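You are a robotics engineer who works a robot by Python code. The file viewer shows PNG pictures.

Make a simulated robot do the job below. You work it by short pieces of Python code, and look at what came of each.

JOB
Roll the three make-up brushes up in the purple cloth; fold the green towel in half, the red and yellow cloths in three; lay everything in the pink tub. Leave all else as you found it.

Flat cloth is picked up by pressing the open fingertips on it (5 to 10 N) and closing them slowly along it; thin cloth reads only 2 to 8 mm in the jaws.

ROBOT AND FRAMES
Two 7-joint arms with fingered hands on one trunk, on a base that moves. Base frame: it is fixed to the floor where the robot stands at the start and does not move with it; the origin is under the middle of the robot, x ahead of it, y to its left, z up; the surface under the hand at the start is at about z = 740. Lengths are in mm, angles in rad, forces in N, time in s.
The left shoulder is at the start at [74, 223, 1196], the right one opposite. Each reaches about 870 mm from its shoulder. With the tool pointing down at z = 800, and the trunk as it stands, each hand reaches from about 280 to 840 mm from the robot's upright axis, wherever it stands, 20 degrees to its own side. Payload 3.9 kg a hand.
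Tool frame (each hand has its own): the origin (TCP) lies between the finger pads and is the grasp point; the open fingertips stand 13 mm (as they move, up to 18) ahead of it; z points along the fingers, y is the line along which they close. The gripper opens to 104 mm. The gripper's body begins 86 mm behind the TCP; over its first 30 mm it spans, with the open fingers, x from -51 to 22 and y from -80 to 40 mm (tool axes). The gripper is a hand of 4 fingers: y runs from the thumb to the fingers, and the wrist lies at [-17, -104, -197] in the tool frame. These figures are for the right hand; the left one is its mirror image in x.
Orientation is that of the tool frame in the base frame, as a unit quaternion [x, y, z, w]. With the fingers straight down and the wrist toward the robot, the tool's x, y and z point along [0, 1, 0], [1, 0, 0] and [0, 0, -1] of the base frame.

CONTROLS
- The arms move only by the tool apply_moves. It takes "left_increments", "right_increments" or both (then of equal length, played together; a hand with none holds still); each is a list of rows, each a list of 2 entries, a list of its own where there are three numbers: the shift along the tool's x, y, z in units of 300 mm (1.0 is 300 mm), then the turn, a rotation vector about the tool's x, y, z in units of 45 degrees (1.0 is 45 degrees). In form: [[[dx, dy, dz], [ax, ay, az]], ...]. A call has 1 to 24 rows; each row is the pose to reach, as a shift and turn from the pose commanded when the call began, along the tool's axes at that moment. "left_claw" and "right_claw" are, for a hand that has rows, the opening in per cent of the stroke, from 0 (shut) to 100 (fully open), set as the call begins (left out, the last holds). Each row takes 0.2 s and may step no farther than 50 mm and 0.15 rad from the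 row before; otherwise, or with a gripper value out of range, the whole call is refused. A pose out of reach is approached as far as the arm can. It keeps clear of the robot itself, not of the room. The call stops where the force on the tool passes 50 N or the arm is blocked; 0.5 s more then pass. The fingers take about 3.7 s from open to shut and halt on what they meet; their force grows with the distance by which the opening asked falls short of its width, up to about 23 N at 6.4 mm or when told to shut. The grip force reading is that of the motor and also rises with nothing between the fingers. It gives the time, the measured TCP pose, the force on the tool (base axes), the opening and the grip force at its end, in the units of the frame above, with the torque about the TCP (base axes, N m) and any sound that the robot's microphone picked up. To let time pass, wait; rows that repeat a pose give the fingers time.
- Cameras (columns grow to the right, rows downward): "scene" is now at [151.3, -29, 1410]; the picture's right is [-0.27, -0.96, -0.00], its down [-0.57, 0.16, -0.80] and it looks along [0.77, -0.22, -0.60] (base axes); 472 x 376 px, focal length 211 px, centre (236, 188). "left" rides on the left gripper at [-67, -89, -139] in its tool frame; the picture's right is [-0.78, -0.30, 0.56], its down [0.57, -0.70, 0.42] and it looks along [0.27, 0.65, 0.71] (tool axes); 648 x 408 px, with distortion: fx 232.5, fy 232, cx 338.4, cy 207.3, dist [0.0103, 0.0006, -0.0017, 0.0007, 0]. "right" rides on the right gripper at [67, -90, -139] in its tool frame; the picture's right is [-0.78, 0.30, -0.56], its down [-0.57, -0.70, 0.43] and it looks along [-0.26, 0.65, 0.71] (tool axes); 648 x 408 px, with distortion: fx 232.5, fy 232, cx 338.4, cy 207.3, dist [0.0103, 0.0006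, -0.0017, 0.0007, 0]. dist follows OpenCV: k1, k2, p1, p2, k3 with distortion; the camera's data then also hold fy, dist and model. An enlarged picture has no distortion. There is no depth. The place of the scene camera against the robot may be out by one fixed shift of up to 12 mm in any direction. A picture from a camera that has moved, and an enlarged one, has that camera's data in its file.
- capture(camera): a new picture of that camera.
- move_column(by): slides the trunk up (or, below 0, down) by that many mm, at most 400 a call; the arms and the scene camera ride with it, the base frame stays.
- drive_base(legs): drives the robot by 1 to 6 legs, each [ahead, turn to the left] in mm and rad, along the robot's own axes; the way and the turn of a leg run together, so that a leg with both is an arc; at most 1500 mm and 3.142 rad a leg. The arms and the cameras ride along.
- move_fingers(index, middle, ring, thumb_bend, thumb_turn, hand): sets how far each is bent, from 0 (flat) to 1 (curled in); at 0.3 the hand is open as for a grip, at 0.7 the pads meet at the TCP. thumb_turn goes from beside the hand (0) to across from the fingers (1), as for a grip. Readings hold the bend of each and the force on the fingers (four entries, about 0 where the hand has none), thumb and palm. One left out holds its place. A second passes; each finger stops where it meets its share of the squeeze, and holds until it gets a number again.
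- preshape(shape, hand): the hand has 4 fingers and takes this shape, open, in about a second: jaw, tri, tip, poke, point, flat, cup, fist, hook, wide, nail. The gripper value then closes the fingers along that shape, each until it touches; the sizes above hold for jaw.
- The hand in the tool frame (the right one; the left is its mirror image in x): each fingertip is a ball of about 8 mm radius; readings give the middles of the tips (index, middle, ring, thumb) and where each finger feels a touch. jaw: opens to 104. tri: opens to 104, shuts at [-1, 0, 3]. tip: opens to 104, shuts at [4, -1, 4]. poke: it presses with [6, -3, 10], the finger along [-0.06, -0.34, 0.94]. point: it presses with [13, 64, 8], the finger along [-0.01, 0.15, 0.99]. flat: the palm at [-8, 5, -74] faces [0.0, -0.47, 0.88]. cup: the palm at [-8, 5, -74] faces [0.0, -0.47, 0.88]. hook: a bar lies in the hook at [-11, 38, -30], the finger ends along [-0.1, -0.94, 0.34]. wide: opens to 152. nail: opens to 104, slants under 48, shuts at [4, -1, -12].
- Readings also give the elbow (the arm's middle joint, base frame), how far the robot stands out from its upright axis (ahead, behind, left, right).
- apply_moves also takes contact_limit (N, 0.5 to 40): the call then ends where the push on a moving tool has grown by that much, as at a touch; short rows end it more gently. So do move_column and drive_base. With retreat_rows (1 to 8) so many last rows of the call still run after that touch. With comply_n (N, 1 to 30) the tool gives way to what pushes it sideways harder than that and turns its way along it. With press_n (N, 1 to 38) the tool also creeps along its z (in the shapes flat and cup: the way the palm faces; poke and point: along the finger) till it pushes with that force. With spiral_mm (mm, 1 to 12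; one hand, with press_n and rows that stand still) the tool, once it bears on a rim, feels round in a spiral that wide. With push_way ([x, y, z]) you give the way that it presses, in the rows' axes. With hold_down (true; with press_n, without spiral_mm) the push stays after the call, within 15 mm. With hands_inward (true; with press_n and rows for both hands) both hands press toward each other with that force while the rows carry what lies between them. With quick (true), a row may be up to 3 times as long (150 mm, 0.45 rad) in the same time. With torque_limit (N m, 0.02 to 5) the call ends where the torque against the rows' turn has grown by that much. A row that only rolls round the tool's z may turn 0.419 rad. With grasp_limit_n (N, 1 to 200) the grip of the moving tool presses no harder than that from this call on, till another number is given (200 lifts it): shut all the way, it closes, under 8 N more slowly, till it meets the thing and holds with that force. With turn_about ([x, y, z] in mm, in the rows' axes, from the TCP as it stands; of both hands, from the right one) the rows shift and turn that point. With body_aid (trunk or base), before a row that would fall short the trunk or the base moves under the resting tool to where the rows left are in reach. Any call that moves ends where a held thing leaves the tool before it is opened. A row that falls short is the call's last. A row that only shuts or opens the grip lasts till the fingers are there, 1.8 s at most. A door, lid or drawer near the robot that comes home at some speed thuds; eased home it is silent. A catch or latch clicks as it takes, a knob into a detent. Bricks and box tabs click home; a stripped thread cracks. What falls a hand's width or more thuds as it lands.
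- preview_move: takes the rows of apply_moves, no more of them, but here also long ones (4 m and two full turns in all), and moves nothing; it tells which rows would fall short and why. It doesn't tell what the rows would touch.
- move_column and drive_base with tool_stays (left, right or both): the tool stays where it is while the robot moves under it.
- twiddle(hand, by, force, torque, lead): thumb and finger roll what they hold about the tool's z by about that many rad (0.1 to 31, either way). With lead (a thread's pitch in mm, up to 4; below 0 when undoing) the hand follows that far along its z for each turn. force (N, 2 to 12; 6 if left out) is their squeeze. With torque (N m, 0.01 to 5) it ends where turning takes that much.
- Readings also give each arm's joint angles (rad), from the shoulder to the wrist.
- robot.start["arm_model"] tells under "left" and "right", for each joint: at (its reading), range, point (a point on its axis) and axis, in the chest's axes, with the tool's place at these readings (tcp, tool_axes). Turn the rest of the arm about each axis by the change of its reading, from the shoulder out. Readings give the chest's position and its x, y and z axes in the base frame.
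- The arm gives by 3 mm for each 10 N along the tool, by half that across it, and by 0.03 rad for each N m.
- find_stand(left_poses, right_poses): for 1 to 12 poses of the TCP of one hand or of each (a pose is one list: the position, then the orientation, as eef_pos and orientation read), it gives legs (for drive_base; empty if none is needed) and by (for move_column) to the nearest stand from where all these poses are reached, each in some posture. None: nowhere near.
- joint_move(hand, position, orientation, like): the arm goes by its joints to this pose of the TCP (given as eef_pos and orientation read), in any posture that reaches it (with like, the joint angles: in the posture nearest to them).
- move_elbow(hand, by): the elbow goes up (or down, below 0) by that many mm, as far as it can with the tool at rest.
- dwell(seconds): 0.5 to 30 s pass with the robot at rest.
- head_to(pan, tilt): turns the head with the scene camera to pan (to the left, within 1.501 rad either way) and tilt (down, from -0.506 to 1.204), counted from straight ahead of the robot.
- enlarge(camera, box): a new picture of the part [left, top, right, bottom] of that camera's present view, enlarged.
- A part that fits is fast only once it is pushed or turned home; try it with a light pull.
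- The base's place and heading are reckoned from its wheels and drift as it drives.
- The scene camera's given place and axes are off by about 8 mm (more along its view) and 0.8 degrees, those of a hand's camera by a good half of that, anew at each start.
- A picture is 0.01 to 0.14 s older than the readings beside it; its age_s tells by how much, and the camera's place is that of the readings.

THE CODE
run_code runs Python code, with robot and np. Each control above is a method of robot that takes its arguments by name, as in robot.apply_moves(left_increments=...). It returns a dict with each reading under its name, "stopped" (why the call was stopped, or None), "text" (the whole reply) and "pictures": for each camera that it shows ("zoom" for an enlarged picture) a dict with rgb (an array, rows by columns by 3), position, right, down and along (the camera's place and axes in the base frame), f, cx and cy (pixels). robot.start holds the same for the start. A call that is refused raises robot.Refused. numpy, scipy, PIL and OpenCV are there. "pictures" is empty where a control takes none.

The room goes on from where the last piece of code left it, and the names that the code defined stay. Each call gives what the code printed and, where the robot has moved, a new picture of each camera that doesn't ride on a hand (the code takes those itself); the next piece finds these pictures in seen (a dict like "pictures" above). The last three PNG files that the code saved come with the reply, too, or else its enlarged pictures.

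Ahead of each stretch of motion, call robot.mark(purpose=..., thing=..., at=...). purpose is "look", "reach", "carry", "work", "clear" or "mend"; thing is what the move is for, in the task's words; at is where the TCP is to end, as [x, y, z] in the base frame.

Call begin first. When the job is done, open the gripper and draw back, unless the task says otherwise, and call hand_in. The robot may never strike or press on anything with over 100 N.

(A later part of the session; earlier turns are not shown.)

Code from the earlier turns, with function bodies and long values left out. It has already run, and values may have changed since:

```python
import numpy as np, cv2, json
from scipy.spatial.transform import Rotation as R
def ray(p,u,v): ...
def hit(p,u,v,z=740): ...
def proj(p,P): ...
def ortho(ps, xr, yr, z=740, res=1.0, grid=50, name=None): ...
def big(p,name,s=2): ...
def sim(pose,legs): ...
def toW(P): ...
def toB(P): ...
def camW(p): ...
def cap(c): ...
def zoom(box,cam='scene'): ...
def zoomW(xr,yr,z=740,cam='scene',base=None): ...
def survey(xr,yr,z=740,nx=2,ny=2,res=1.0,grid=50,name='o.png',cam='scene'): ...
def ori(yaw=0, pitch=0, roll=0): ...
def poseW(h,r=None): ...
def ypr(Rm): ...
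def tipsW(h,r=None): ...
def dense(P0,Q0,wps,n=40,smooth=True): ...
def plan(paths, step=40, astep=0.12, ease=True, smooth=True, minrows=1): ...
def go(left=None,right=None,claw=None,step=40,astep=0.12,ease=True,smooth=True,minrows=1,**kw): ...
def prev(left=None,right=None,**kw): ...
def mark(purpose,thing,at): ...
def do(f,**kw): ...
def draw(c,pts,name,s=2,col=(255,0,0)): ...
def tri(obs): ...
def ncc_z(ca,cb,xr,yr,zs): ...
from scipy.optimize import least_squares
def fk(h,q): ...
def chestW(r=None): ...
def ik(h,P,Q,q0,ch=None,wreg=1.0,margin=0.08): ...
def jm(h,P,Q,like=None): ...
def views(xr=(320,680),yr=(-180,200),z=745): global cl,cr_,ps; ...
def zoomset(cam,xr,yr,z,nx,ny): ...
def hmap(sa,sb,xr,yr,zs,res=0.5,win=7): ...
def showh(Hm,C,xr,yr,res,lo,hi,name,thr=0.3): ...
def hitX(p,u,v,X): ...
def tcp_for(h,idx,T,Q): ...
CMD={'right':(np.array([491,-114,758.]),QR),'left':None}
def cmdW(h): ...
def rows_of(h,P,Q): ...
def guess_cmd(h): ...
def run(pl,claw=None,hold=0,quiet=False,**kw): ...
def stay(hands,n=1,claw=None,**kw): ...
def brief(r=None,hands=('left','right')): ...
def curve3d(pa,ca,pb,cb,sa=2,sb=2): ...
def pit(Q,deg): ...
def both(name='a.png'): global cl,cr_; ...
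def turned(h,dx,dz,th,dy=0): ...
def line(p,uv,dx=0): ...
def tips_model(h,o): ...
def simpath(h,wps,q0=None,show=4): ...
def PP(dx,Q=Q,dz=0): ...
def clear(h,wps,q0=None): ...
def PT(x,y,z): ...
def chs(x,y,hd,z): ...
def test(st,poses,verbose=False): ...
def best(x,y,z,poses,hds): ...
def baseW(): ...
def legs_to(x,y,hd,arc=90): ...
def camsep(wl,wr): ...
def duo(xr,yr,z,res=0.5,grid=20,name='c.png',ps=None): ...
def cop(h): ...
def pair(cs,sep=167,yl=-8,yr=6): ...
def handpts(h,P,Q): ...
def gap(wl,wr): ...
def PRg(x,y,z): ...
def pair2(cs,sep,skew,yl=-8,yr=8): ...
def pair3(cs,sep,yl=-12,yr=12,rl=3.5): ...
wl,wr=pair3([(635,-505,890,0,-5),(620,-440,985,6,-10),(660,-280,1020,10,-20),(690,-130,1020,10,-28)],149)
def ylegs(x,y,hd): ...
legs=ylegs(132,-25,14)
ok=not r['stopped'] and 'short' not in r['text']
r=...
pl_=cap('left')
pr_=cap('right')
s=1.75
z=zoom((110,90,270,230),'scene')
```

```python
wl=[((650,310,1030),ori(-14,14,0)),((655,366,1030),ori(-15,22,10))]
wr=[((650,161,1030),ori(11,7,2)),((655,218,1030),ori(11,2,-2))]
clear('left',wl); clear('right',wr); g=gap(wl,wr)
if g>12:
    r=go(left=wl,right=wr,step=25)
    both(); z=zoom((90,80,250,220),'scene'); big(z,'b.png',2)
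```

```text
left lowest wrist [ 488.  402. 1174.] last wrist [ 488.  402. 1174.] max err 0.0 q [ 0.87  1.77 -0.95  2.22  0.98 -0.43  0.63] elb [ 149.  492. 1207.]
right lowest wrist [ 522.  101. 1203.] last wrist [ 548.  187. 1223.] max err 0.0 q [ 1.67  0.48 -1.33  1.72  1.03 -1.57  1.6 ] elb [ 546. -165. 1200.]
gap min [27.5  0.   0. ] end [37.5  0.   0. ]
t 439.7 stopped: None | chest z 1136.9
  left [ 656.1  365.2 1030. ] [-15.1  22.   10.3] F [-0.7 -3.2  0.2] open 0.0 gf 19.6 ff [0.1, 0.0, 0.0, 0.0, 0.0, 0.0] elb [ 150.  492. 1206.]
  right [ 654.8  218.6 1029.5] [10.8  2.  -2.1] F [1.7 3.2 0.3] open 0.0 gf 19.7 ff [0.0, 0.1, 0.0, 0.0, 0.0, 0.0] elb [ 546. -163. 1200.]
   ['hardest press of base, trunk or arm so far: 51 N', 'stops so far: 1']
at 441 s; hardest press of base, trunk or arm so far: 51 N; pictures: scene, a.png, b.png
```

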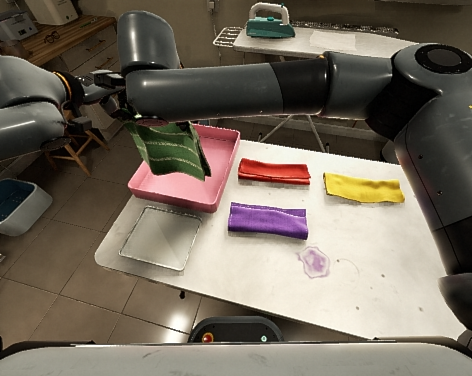

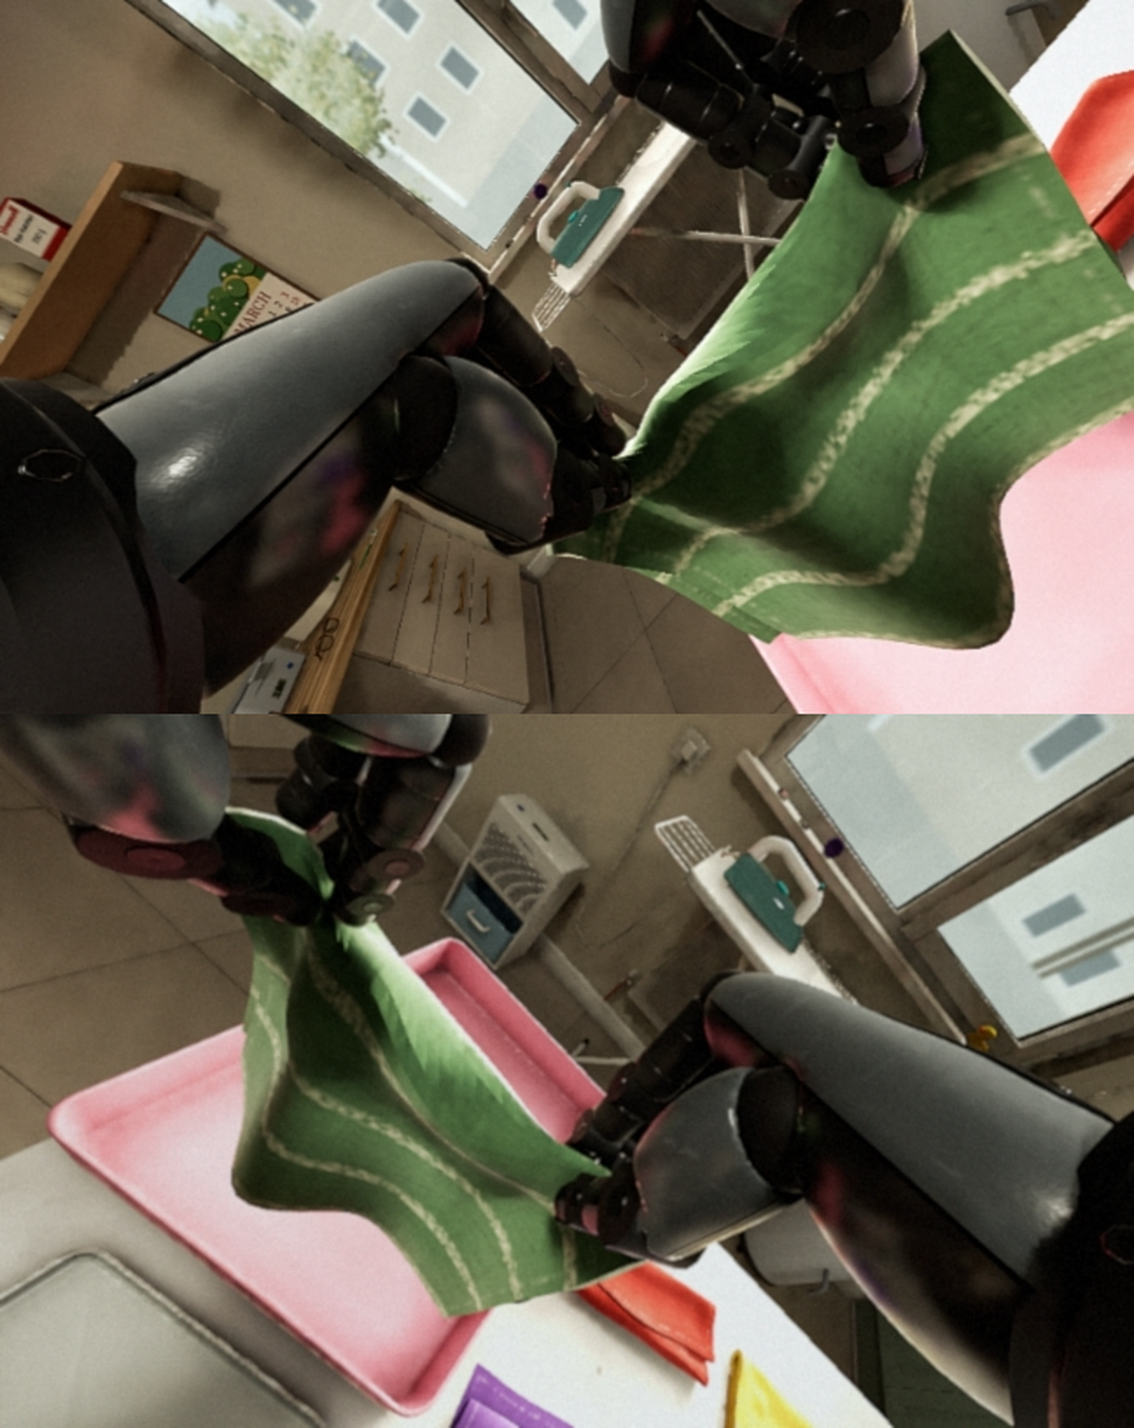

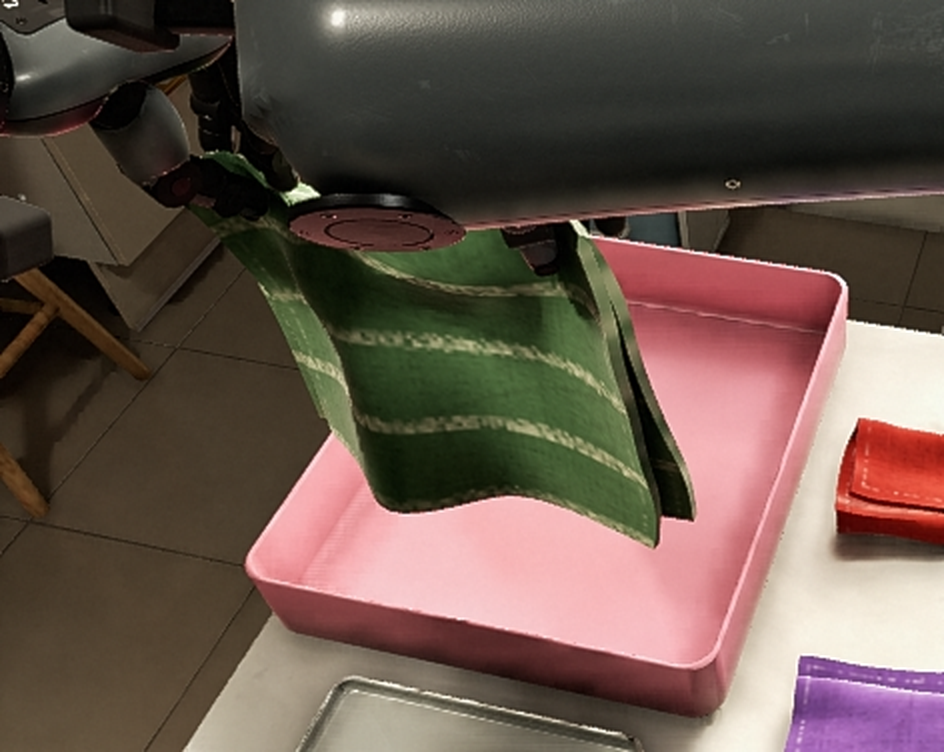

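```python
cs=[(645,990,(-15,21,11),(11,2,-2)),(645,962,(-15,20,11),(11,1,-2)),(675,915,(-15,16,10),(11,-3,-2)),(735,850,(-14,8,7),(11,-8,0)),(785,800,(-14,1,4),(11,-12,2))]
wl=[((x,365,z),ori(*a)) for x,z,a,b_ in cs]; wr=[((x,218,z),ori(*b_)) for x,z,a,b_ in cs]
clear('left',wl); clear('right',wr); g=gap(wl,wr); prev(left=wl,right=wr)
mark('carry','green towel',(800,291,775))
if g>12:
    r=go(left=wl,right=wr,step=22)
    duo((560,900),(130,460),748,res=0.6); both(); z=zoom((100,90,260,230),'scene'); big(z,'b.png',2)
```

```text
left lowest wrist [681. 394. 995.] last wrist [681. 394. 995.] max err 0.0 q [ 1.04  0.93 -1.22  1.32  1.19 -0.66  0.22] elb [ 340.  429. 1077.]
right lowest wrist [ 729.  182. 1013.] last wrist [ 729.  182. 1013.] max err 0.0 q [ 1.4   0.09 -1.48  0.75  1.16 -1.04  1.13] elb [ 514.  -87. 1085.]
gap min [16.8  0.   0. ] end [16.8  0.   0. ]
every row is in reach
left fingertips at the last pose, as now bent (base frame): [[1471.0, -581.0, 795.0], [1487.0, -590.0, 795.0], [1504.0, -593.0, 801.0], [1482.0, -567.0, 796.0]]
right fingertips at the last pose, as now bent (base frame): [[1339.0, -565.0, 796.0], [1321.0, -565.0, 795.0], [1303.0, -566.0, 798.0], [1330.0, -547.0, 800.0]]
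t 443.9 stopped: None | chest z 1136.5
  left [785.5 364.7 799.7] [-14.4   0.9   3.9] F [ 0.1 -0.7  0.4] open 0.0 gf 20.3 ff [0.1, 0.1, 0.1, 0.0, 0.0, 0.0] elb [ 343.  427. 1082.]
  right [785.1 218.4 799.5] [ 10.8 -12.1   2.1] F [1.  1.2 0.7] open 0.0 gf 19.9 ff [0.1, 0.0, 0.1, 0.0, 0.1, 0.0] elb [ 514.  -86. 1085.]
   ['hardest press of base, trunk or arm so far: 51 N', 'stops so far: 1']
at 444 s; hardest press of base, trunk or arm so far: 51 N; pictures: scene, c.png, a.png, b.png
```

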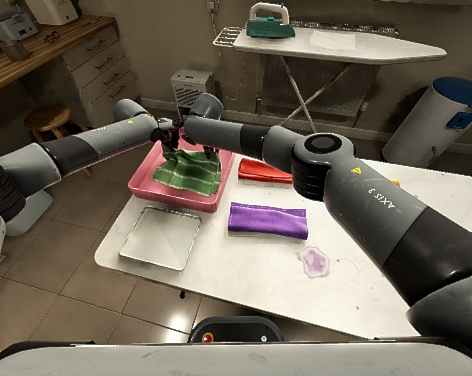

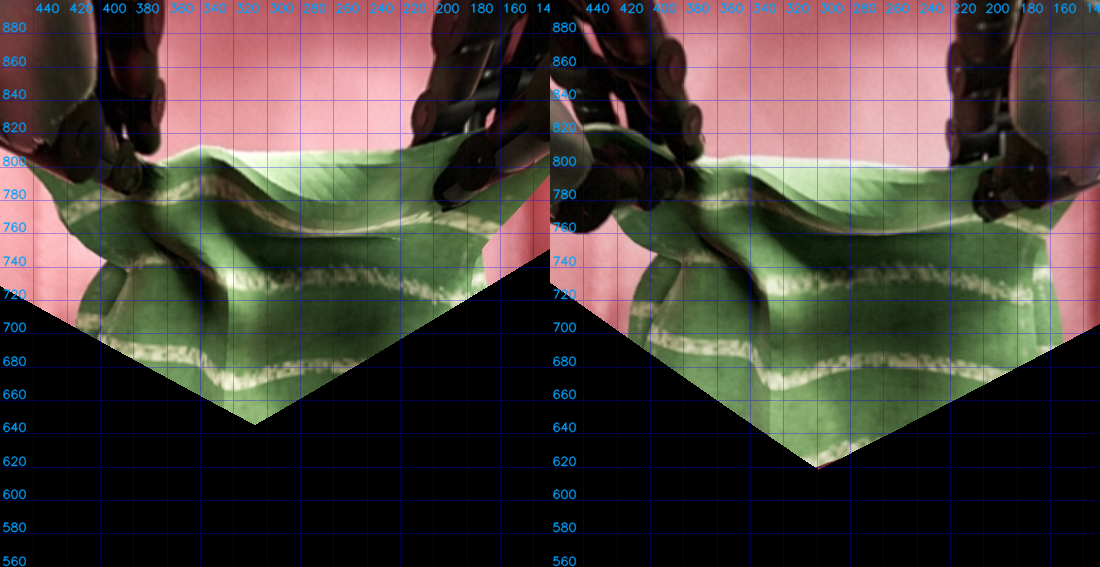

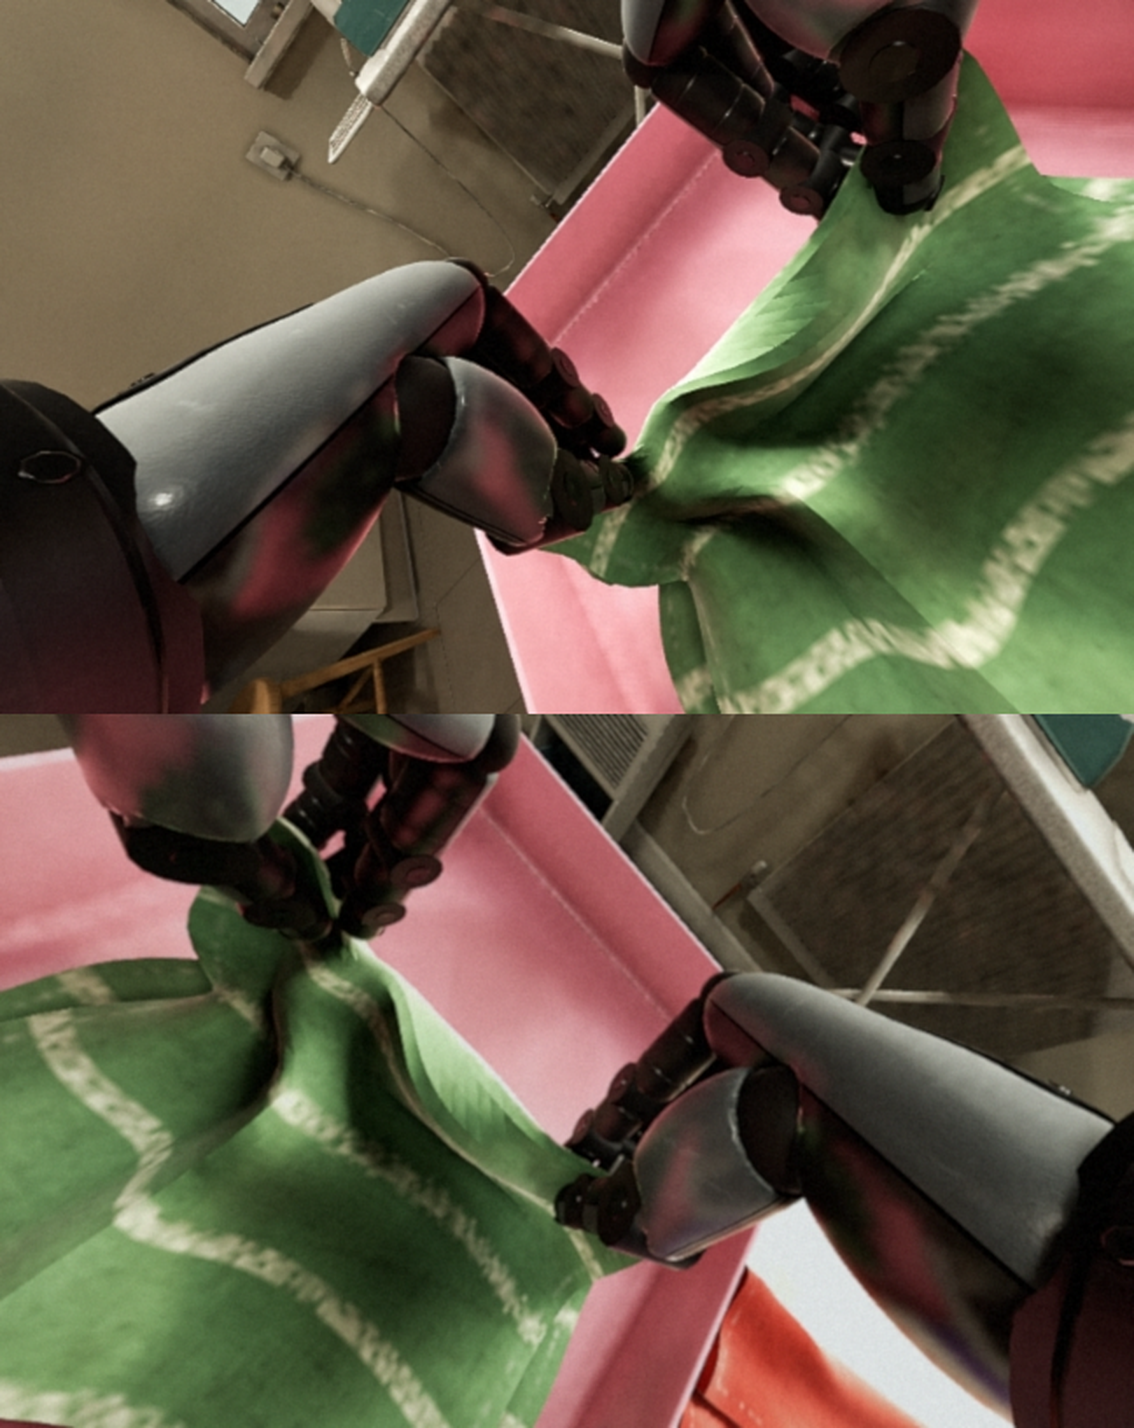

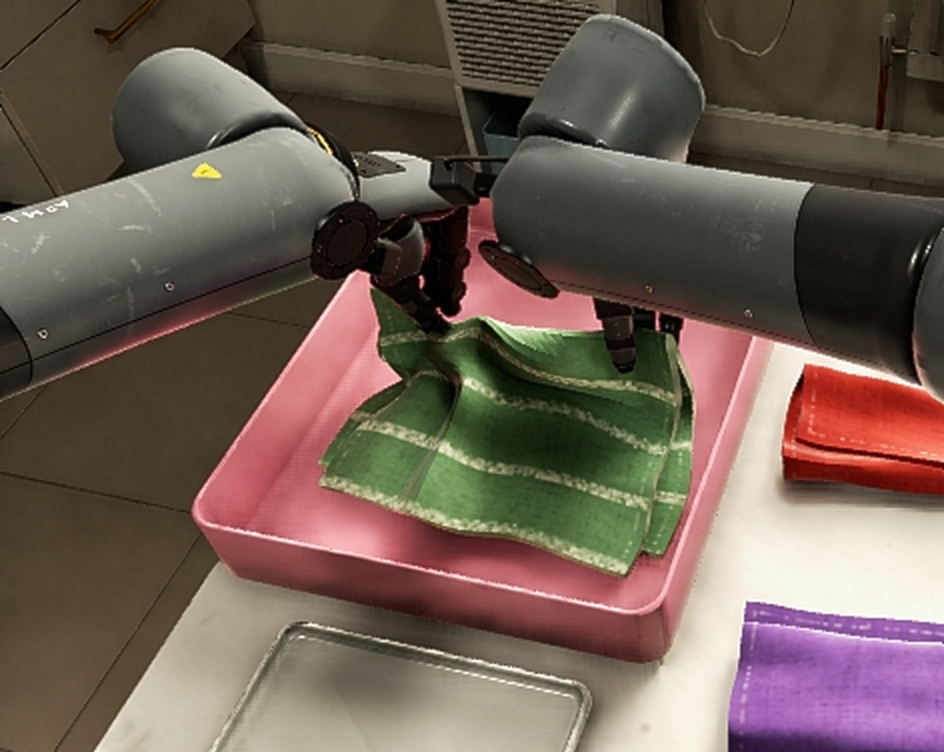

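```python
print(poseW('left'),poseW('right'))
both()
```

```text
(array([785.50335028, 364.70133905, 799.7       ]), Rotation.from_matrix(array([[ 0.24751617,  0.96835016,  0.0321513 ],
                            [ 0.96649169, -0.24909947,  0.06199405],
                            [ 0.06804082,  0.01572944, -0.99755854]]))) (array([785.09707715, 218.41492498, 799.5       ]), Rotation.from_matrix(array([[-0.18640899,  0.95915513, -0.21277484],
                            [ 0.98175927,  0.19010204, -0.00315549],
                            [ 0.03742232, -0.20948188, -0.97709616]])))
at 444 s; hardest press of base, trunk or arm so far: 51 N; pictures: a.png
```

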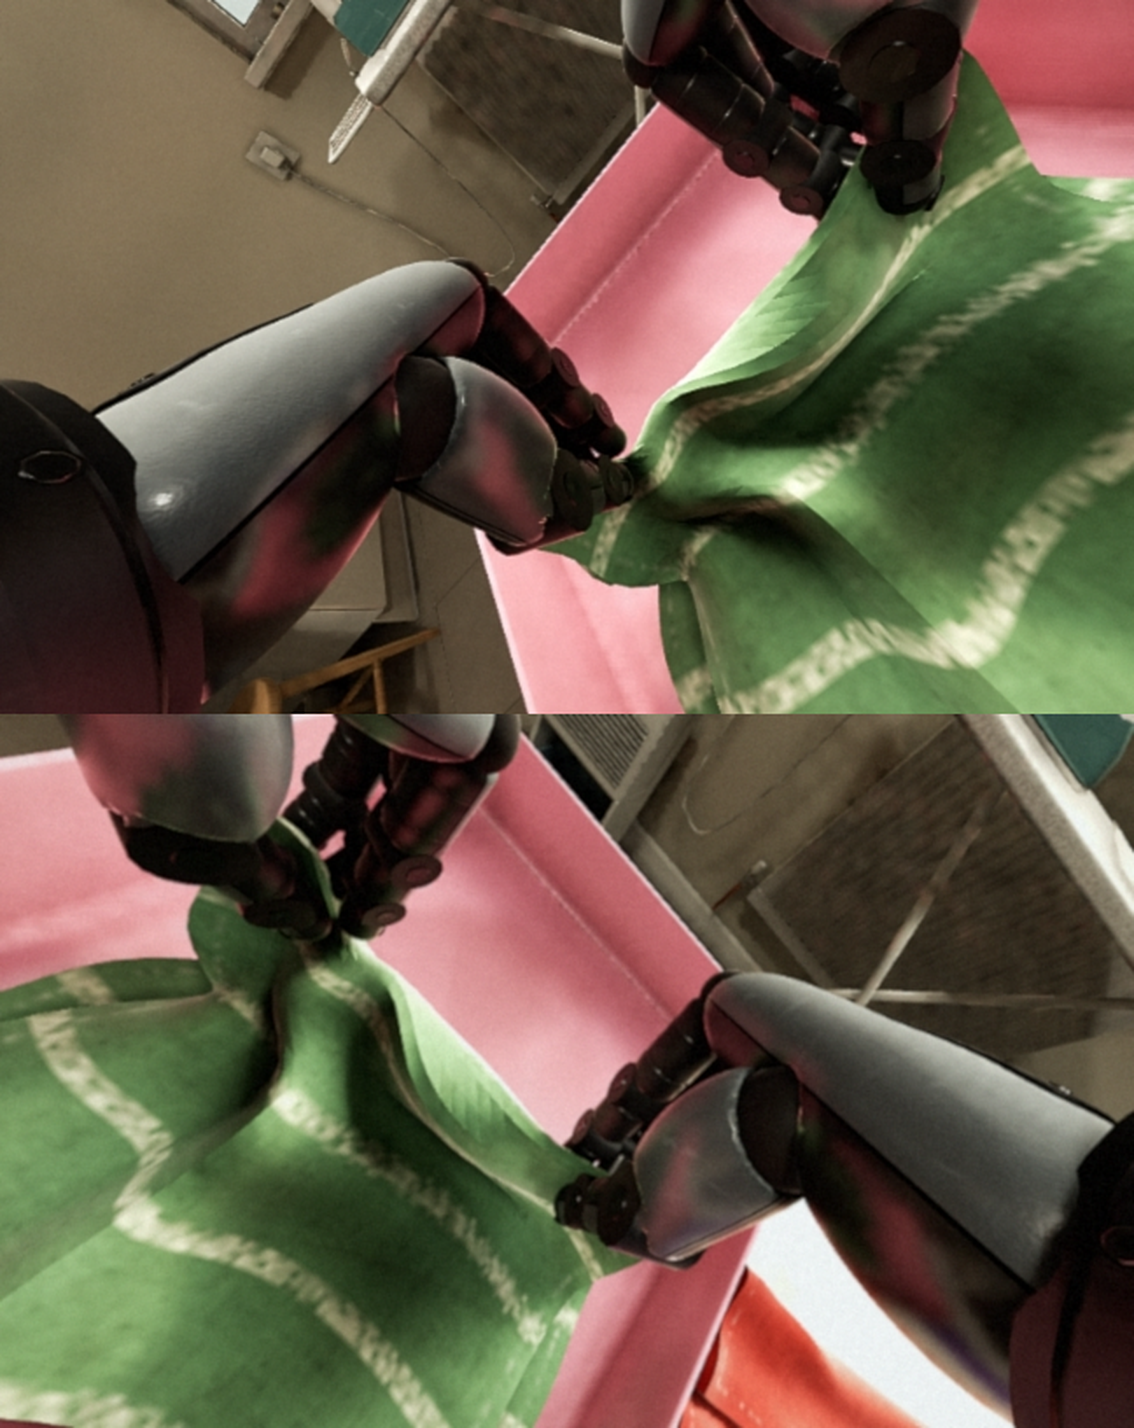

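```python
o,ps=survey((540,960),(100,480),z=750,nx=1,ny=1,res=0.5,grid=50)
big(ps[1],'b.png',2)
duo((560,900),(130,450),748,res=0.55)
wl=[(np.array([810,367,782.]),ori(-14,2,4)),(np.array([828,368,772.]),ori(-14,3,4))]
wr=[(np.array([810,216,782.]),ori(11,-10,2)),(np.array([828,215,772.]),ori(11,-8,2))]
prev(left=wl,right=wr); clear('left',wl); clear('right',wr); gap(wl,wr)
```

```text
right hand would fall short: row 1, 2 (row 1: the arm is stretched; short by 4.0 mm and 0.0 rad; the last pose is in reach with the trunk moved by -50.0 mm; with body_aid the robot looks for a place from which the rows are in reach)
left fingertips at the last pose, as now bent (base frame): [[1469.0, -624.0, 768.0], [1485.0, -632.0, 767.0], [1503.0, -636.0, 773.0], [1481.0, -610.0, 768.0]]
right fingertips at the last pose, as now bent (base frame): [[1330.0, -607.0, 768.0], [1312.0, -608.0, 768.0], [1294.0, -609.0, 770.0], [1321.0, -590.0, 772.0]]
left lowest wrist [718. 399. 964.] last wrist [718. 399. 964.] max err 0.0 q [ 1.09  0.72 -1.25  0.97  1.34 -0.58  0.01] elb [ 379.  384. 1061.]
right lowest wrist [748. 169. 981.] last wrist [748. 169. 981.] max err 10.6 q [ 1.45 -0.1  -1.86  0.36  1.55 -0.8   0.98] elb [ 483.  -43. 1076.]
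gap min [18.8  0.   0. ] end [20.2  0.   0. ]
at 444 s; hardest press of base, trunk or arm so far: 51 N; pictures: scene, o.png, b.png, c.png
```

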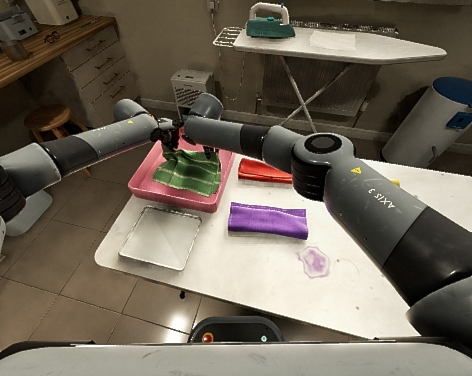

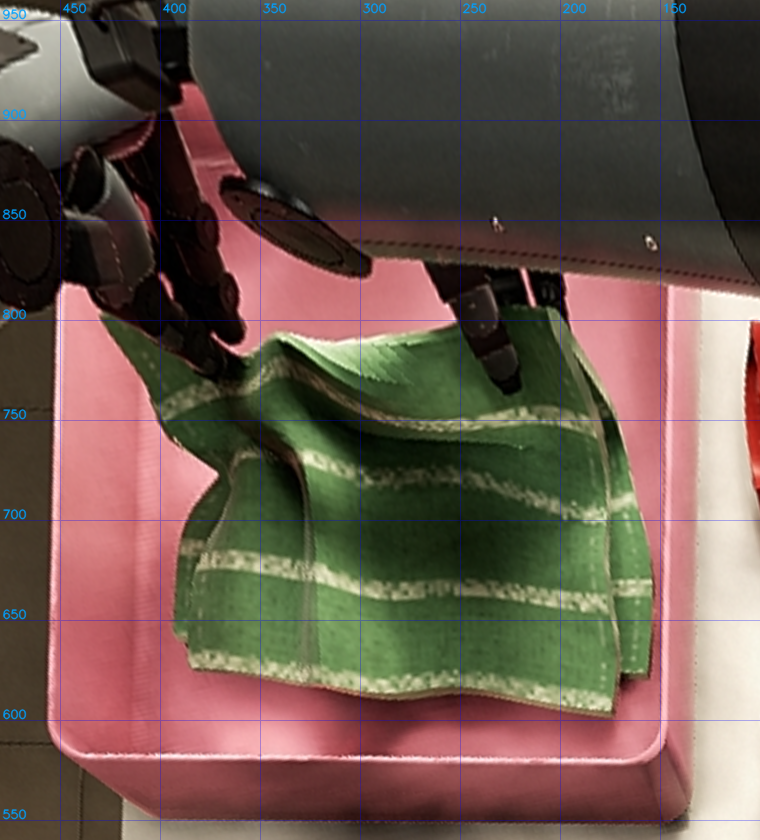

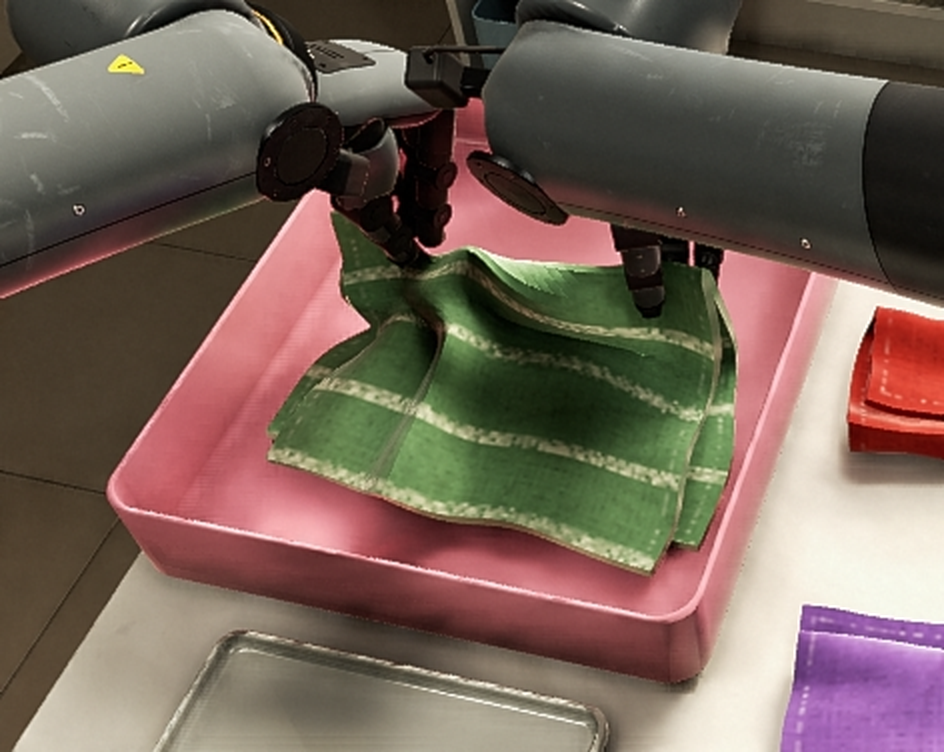

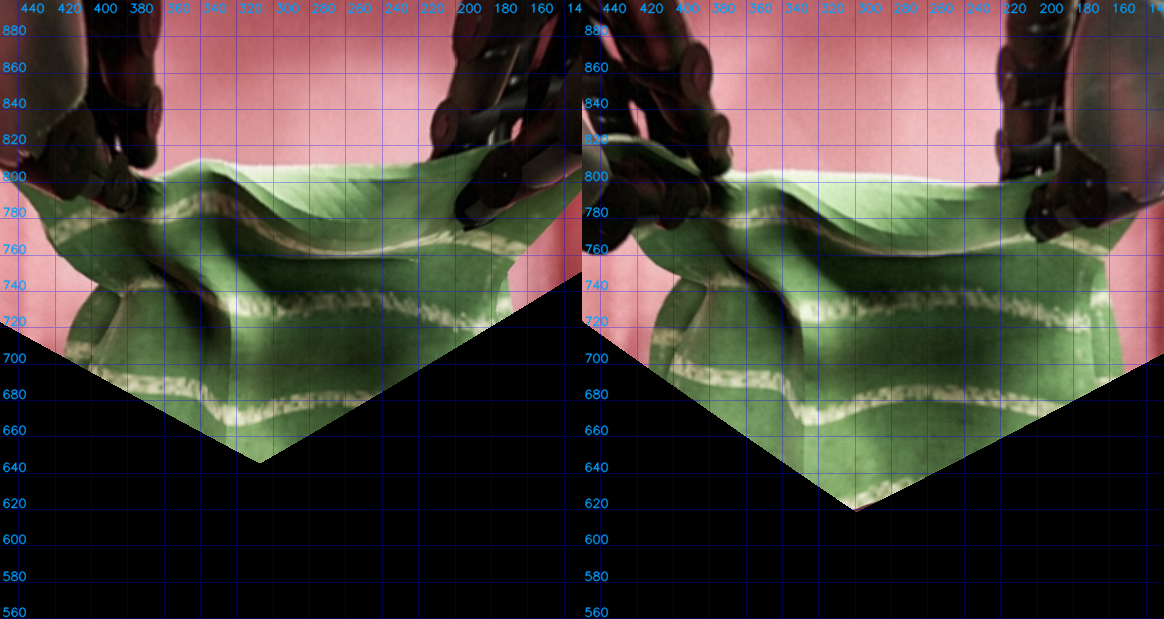

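```python
wl=[(np.array([808,367,785.]),ori(-14,2,4)),(np.array([826,369,772.]),ori(-14,2,4))]
wr=[(np.array([808,217,785.]),ori(11,-5,2)),(np.array([826,216,772.]),ori(11,0,2))]
prev(left=wl,right=wr); clear('left',wl); clear('right',wr); gap(wl,wr)
```

```text
every row is in reach
left fingertips at the last pose, as now bent (base frame): [[1471.0, -622.0, 768.0], [1487.0, -630.0, 767.0], [1504.0, -634.0, 773.0], [1482.0, -608.0, 768.0]]
right fingertips at the last pose, as now bent (base frame): [[1332.0, -605.0, 769.0], [1314.0, -607.0, 768.0], [1296.0, -607.0, 770.0], [1322.0, -588.0, 769.0]]
left lowest wrist [719. 399. 966.] last wrist [719. 399. 966.] max err 0.0 q [ 1.1   0.72 -1.25  0.97  1.35 -0.6   0.  ] elb [ 380.  383. 1062.]
right lowest wrist [728. 173. 968.] last wrist [728. 173. 968.] max err 0.0 q [ 1.34  0.04 -1.6   0.63  0.96 -0.83  1.27] elb [ 503.  -81. 1062.]
gap min [11.9  0.   0. ] end [11.9  0.   0. ]
at 444 s; hardest press of base, trunk or arm so far: 51 N; pictures: scene
```

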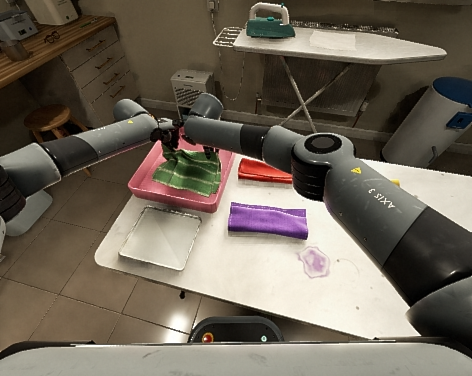

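```python
wl=[(np.array([808,368,785.]),ori(-14,2,4)),(np.array([826,371,772.]),ori(-14,3,4))]
wr=[(np.array([808,217,785.]),ori(11,-6,2)),(np.array([826,215,772.]),ori(11,-2,2))]
gap(wl,wr); prev(left=wl,right=wr)
mark('carry','green towel',wl[-1][0])
r=go(left=wl,right=wr,step=15)
z=zoomW((560,930),(130,450),750,'scene',cap('scene')); big(z,'b.png',2)
duo((620,920),(130,450),748,res=0.55); both()
```

```text
gap min [14.2  0.   0. ] end [17.2  0.   0. ]
every row is in reach
left fingertips at the last pose, as now bent (base frame): [[1472.0, -622.0, 768.0], [1489.0, -630.0, 767.0], [1506.0, -634.0, 773.0], [1484.0, -608.0, 768.0]]
right fingertips at the last pose, as now bent (base frame): [[1331.0, -605.0, 769.0], [1313.0, -606.0, 768.0], [1294.0, -607.0, 770.0], [1321.0, -588.0, 770.0]]
t 445.4 stopped: None | chest z 1136.5
  left [825.9 368.7 772.1] [-13.8   2.8   4.2] F [-1.  -4.2  1.1] open 0.0 gf 19.5 ff [0.0, 0.0, 0.0, 0.1, 0.0, 0.1] elb [ 378.  386. 1062.]
  right [825.2 216.2 772.5] [11.  -2.1  2.3] F [1.5 4.7 0.9] open 0.0 gf 20.4 ff [0.0, 0.1, 0.1, 0.0, 0.0, 0.0] elb [ 497.  -71. 1062.]
   ['hardest press of base, trunk or arm so far: 51 N', 'stops so far: 1']
at 445 s; hardest press of base, trunk or arm so far: 51 N; pictures: scene, b.png, c.png, a.png
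```

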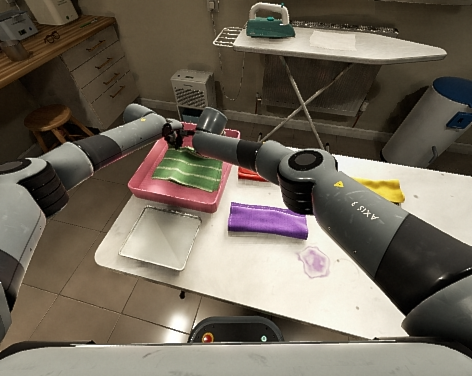

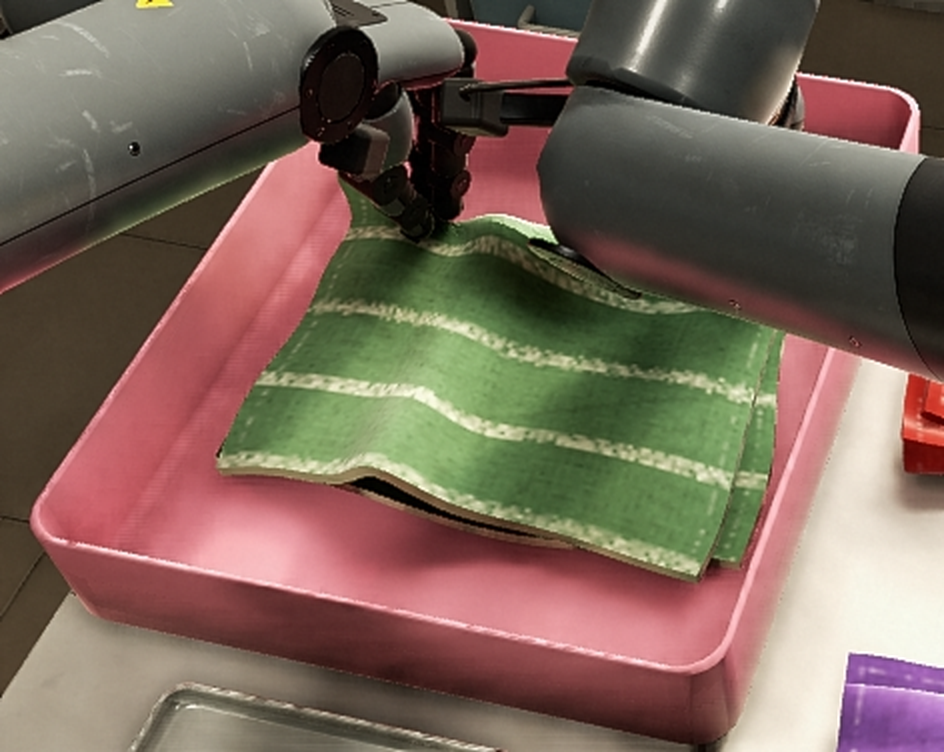

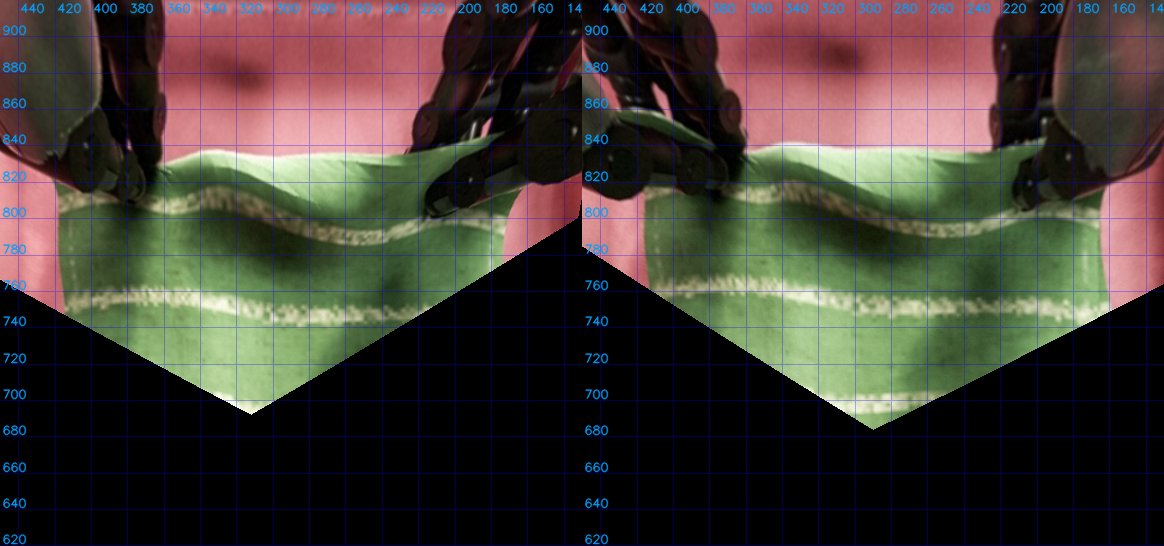

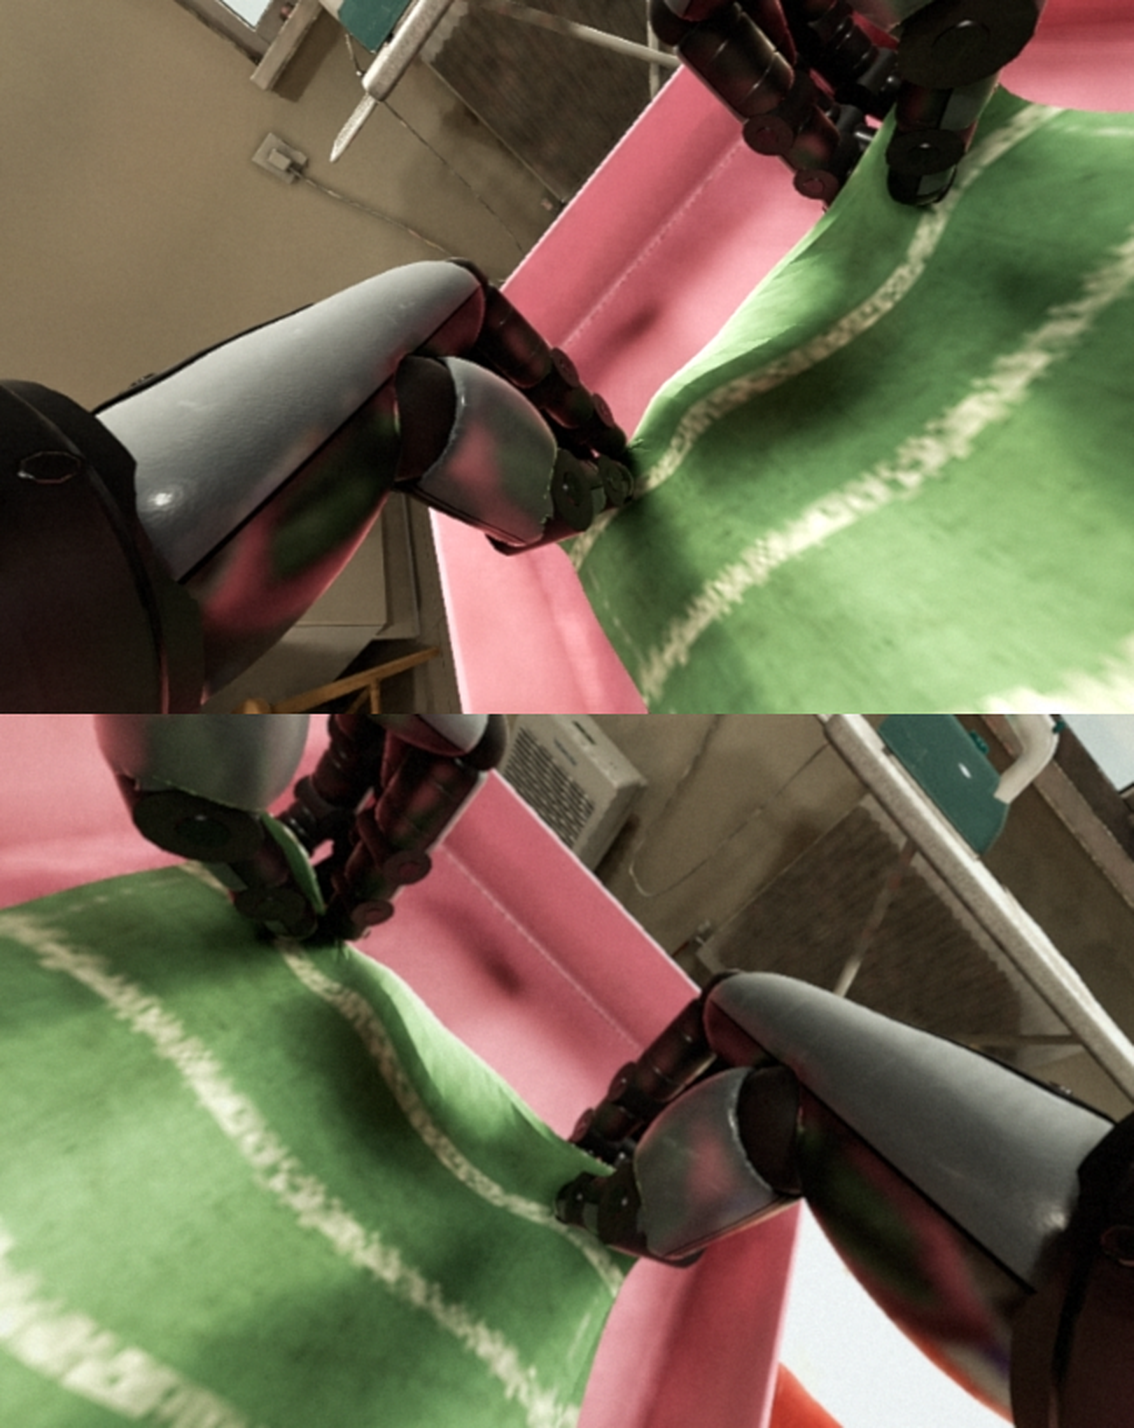

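```python
mark('clear','green towel',(835,370,830))
r=stay(('left','right'),1,claw=44)
wl=[(np.array([829,370,800.]),ori(-14,3,4)),(np.array([826,372,845.]),ori(-14,3,3))]
wr=[(np.array([827,214,800.]),ori(11,-1,2)),(np.array([820,208,845.]),ori(11,0,2))]
prev(left=wl,right=wr)
r=go(left=wl,right=wr,step=25)
z=zoomW((560,930),(130,450),750,'scene',cap('scene')); big(z,'b.png',2)
duo((620,920),(130,450),750,res=0.55); both()
```

```text
t 447.4 stopped: None | chest z 1136.4
  left [826.1 368.5 771.5] [-13.8   2.8   4.2] F [0.1 0.6 0. ] open 43.5 gf 0.0 ff [0.0, 0.0, 0.0, 0.0, 0.1, 0.0] elb [ 378.  387. 1061.]
  right [825.  217.4 772.4] [11.  -2.1  2. ] F [1.1 0.  0.8] open 42.7 gf 0.0 ff [0.1, 0.0, 0.0, 0.0, 0.0, 0.0] elb [ 495.  -67. 1062.]
   ['hardest press of base, trunk or arm so far: 51 N', 'stops so far: 1']
every row is in reach
left fingertips at the last pose, as now bent (base frame): [[1461.0, -648.0, 842.0], [1480.0, -655.0, 843.0], [1499.0, -662.0, 848.0], [1491.0, -594.0, 840.0]]
right fingertips at the last pose, as now bent (base frame): [[1329.0, -627.0, 842.0], [1309.0, -628.0, 841.0], [1288.0, -630.0, 844.0], [1315.0, -567.0, 842.0]]
t 448.8 stopped: None | chest z 1136.4
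  left [826.1 372.7 845.1] [-14.    2.8   3.3] F [0.2 0.5 0.2] open 43.5 gf 0.1 ff [0.0, 0.0, 0.1, 0.0, 0.0, 0.1] elb [ 368.  407. 1092.]
  right [819.7 208.  845.4] [11.1 -0.   1.8] F [ 1.  -0.6  0.6] open 43.2 gf 0.1 ff [0.1, 0.0, 0.0, 0.1, 0.1, 0.1] elb [ 535. -128. 1098.]
   ['hardest press of base, trunk or arm so far: 51 N', 'stops so far: 1']
at 449 s; hardest press of base, trunk or arm so far: 51 N; pictures: scene, b.png, c.png, a.png
```

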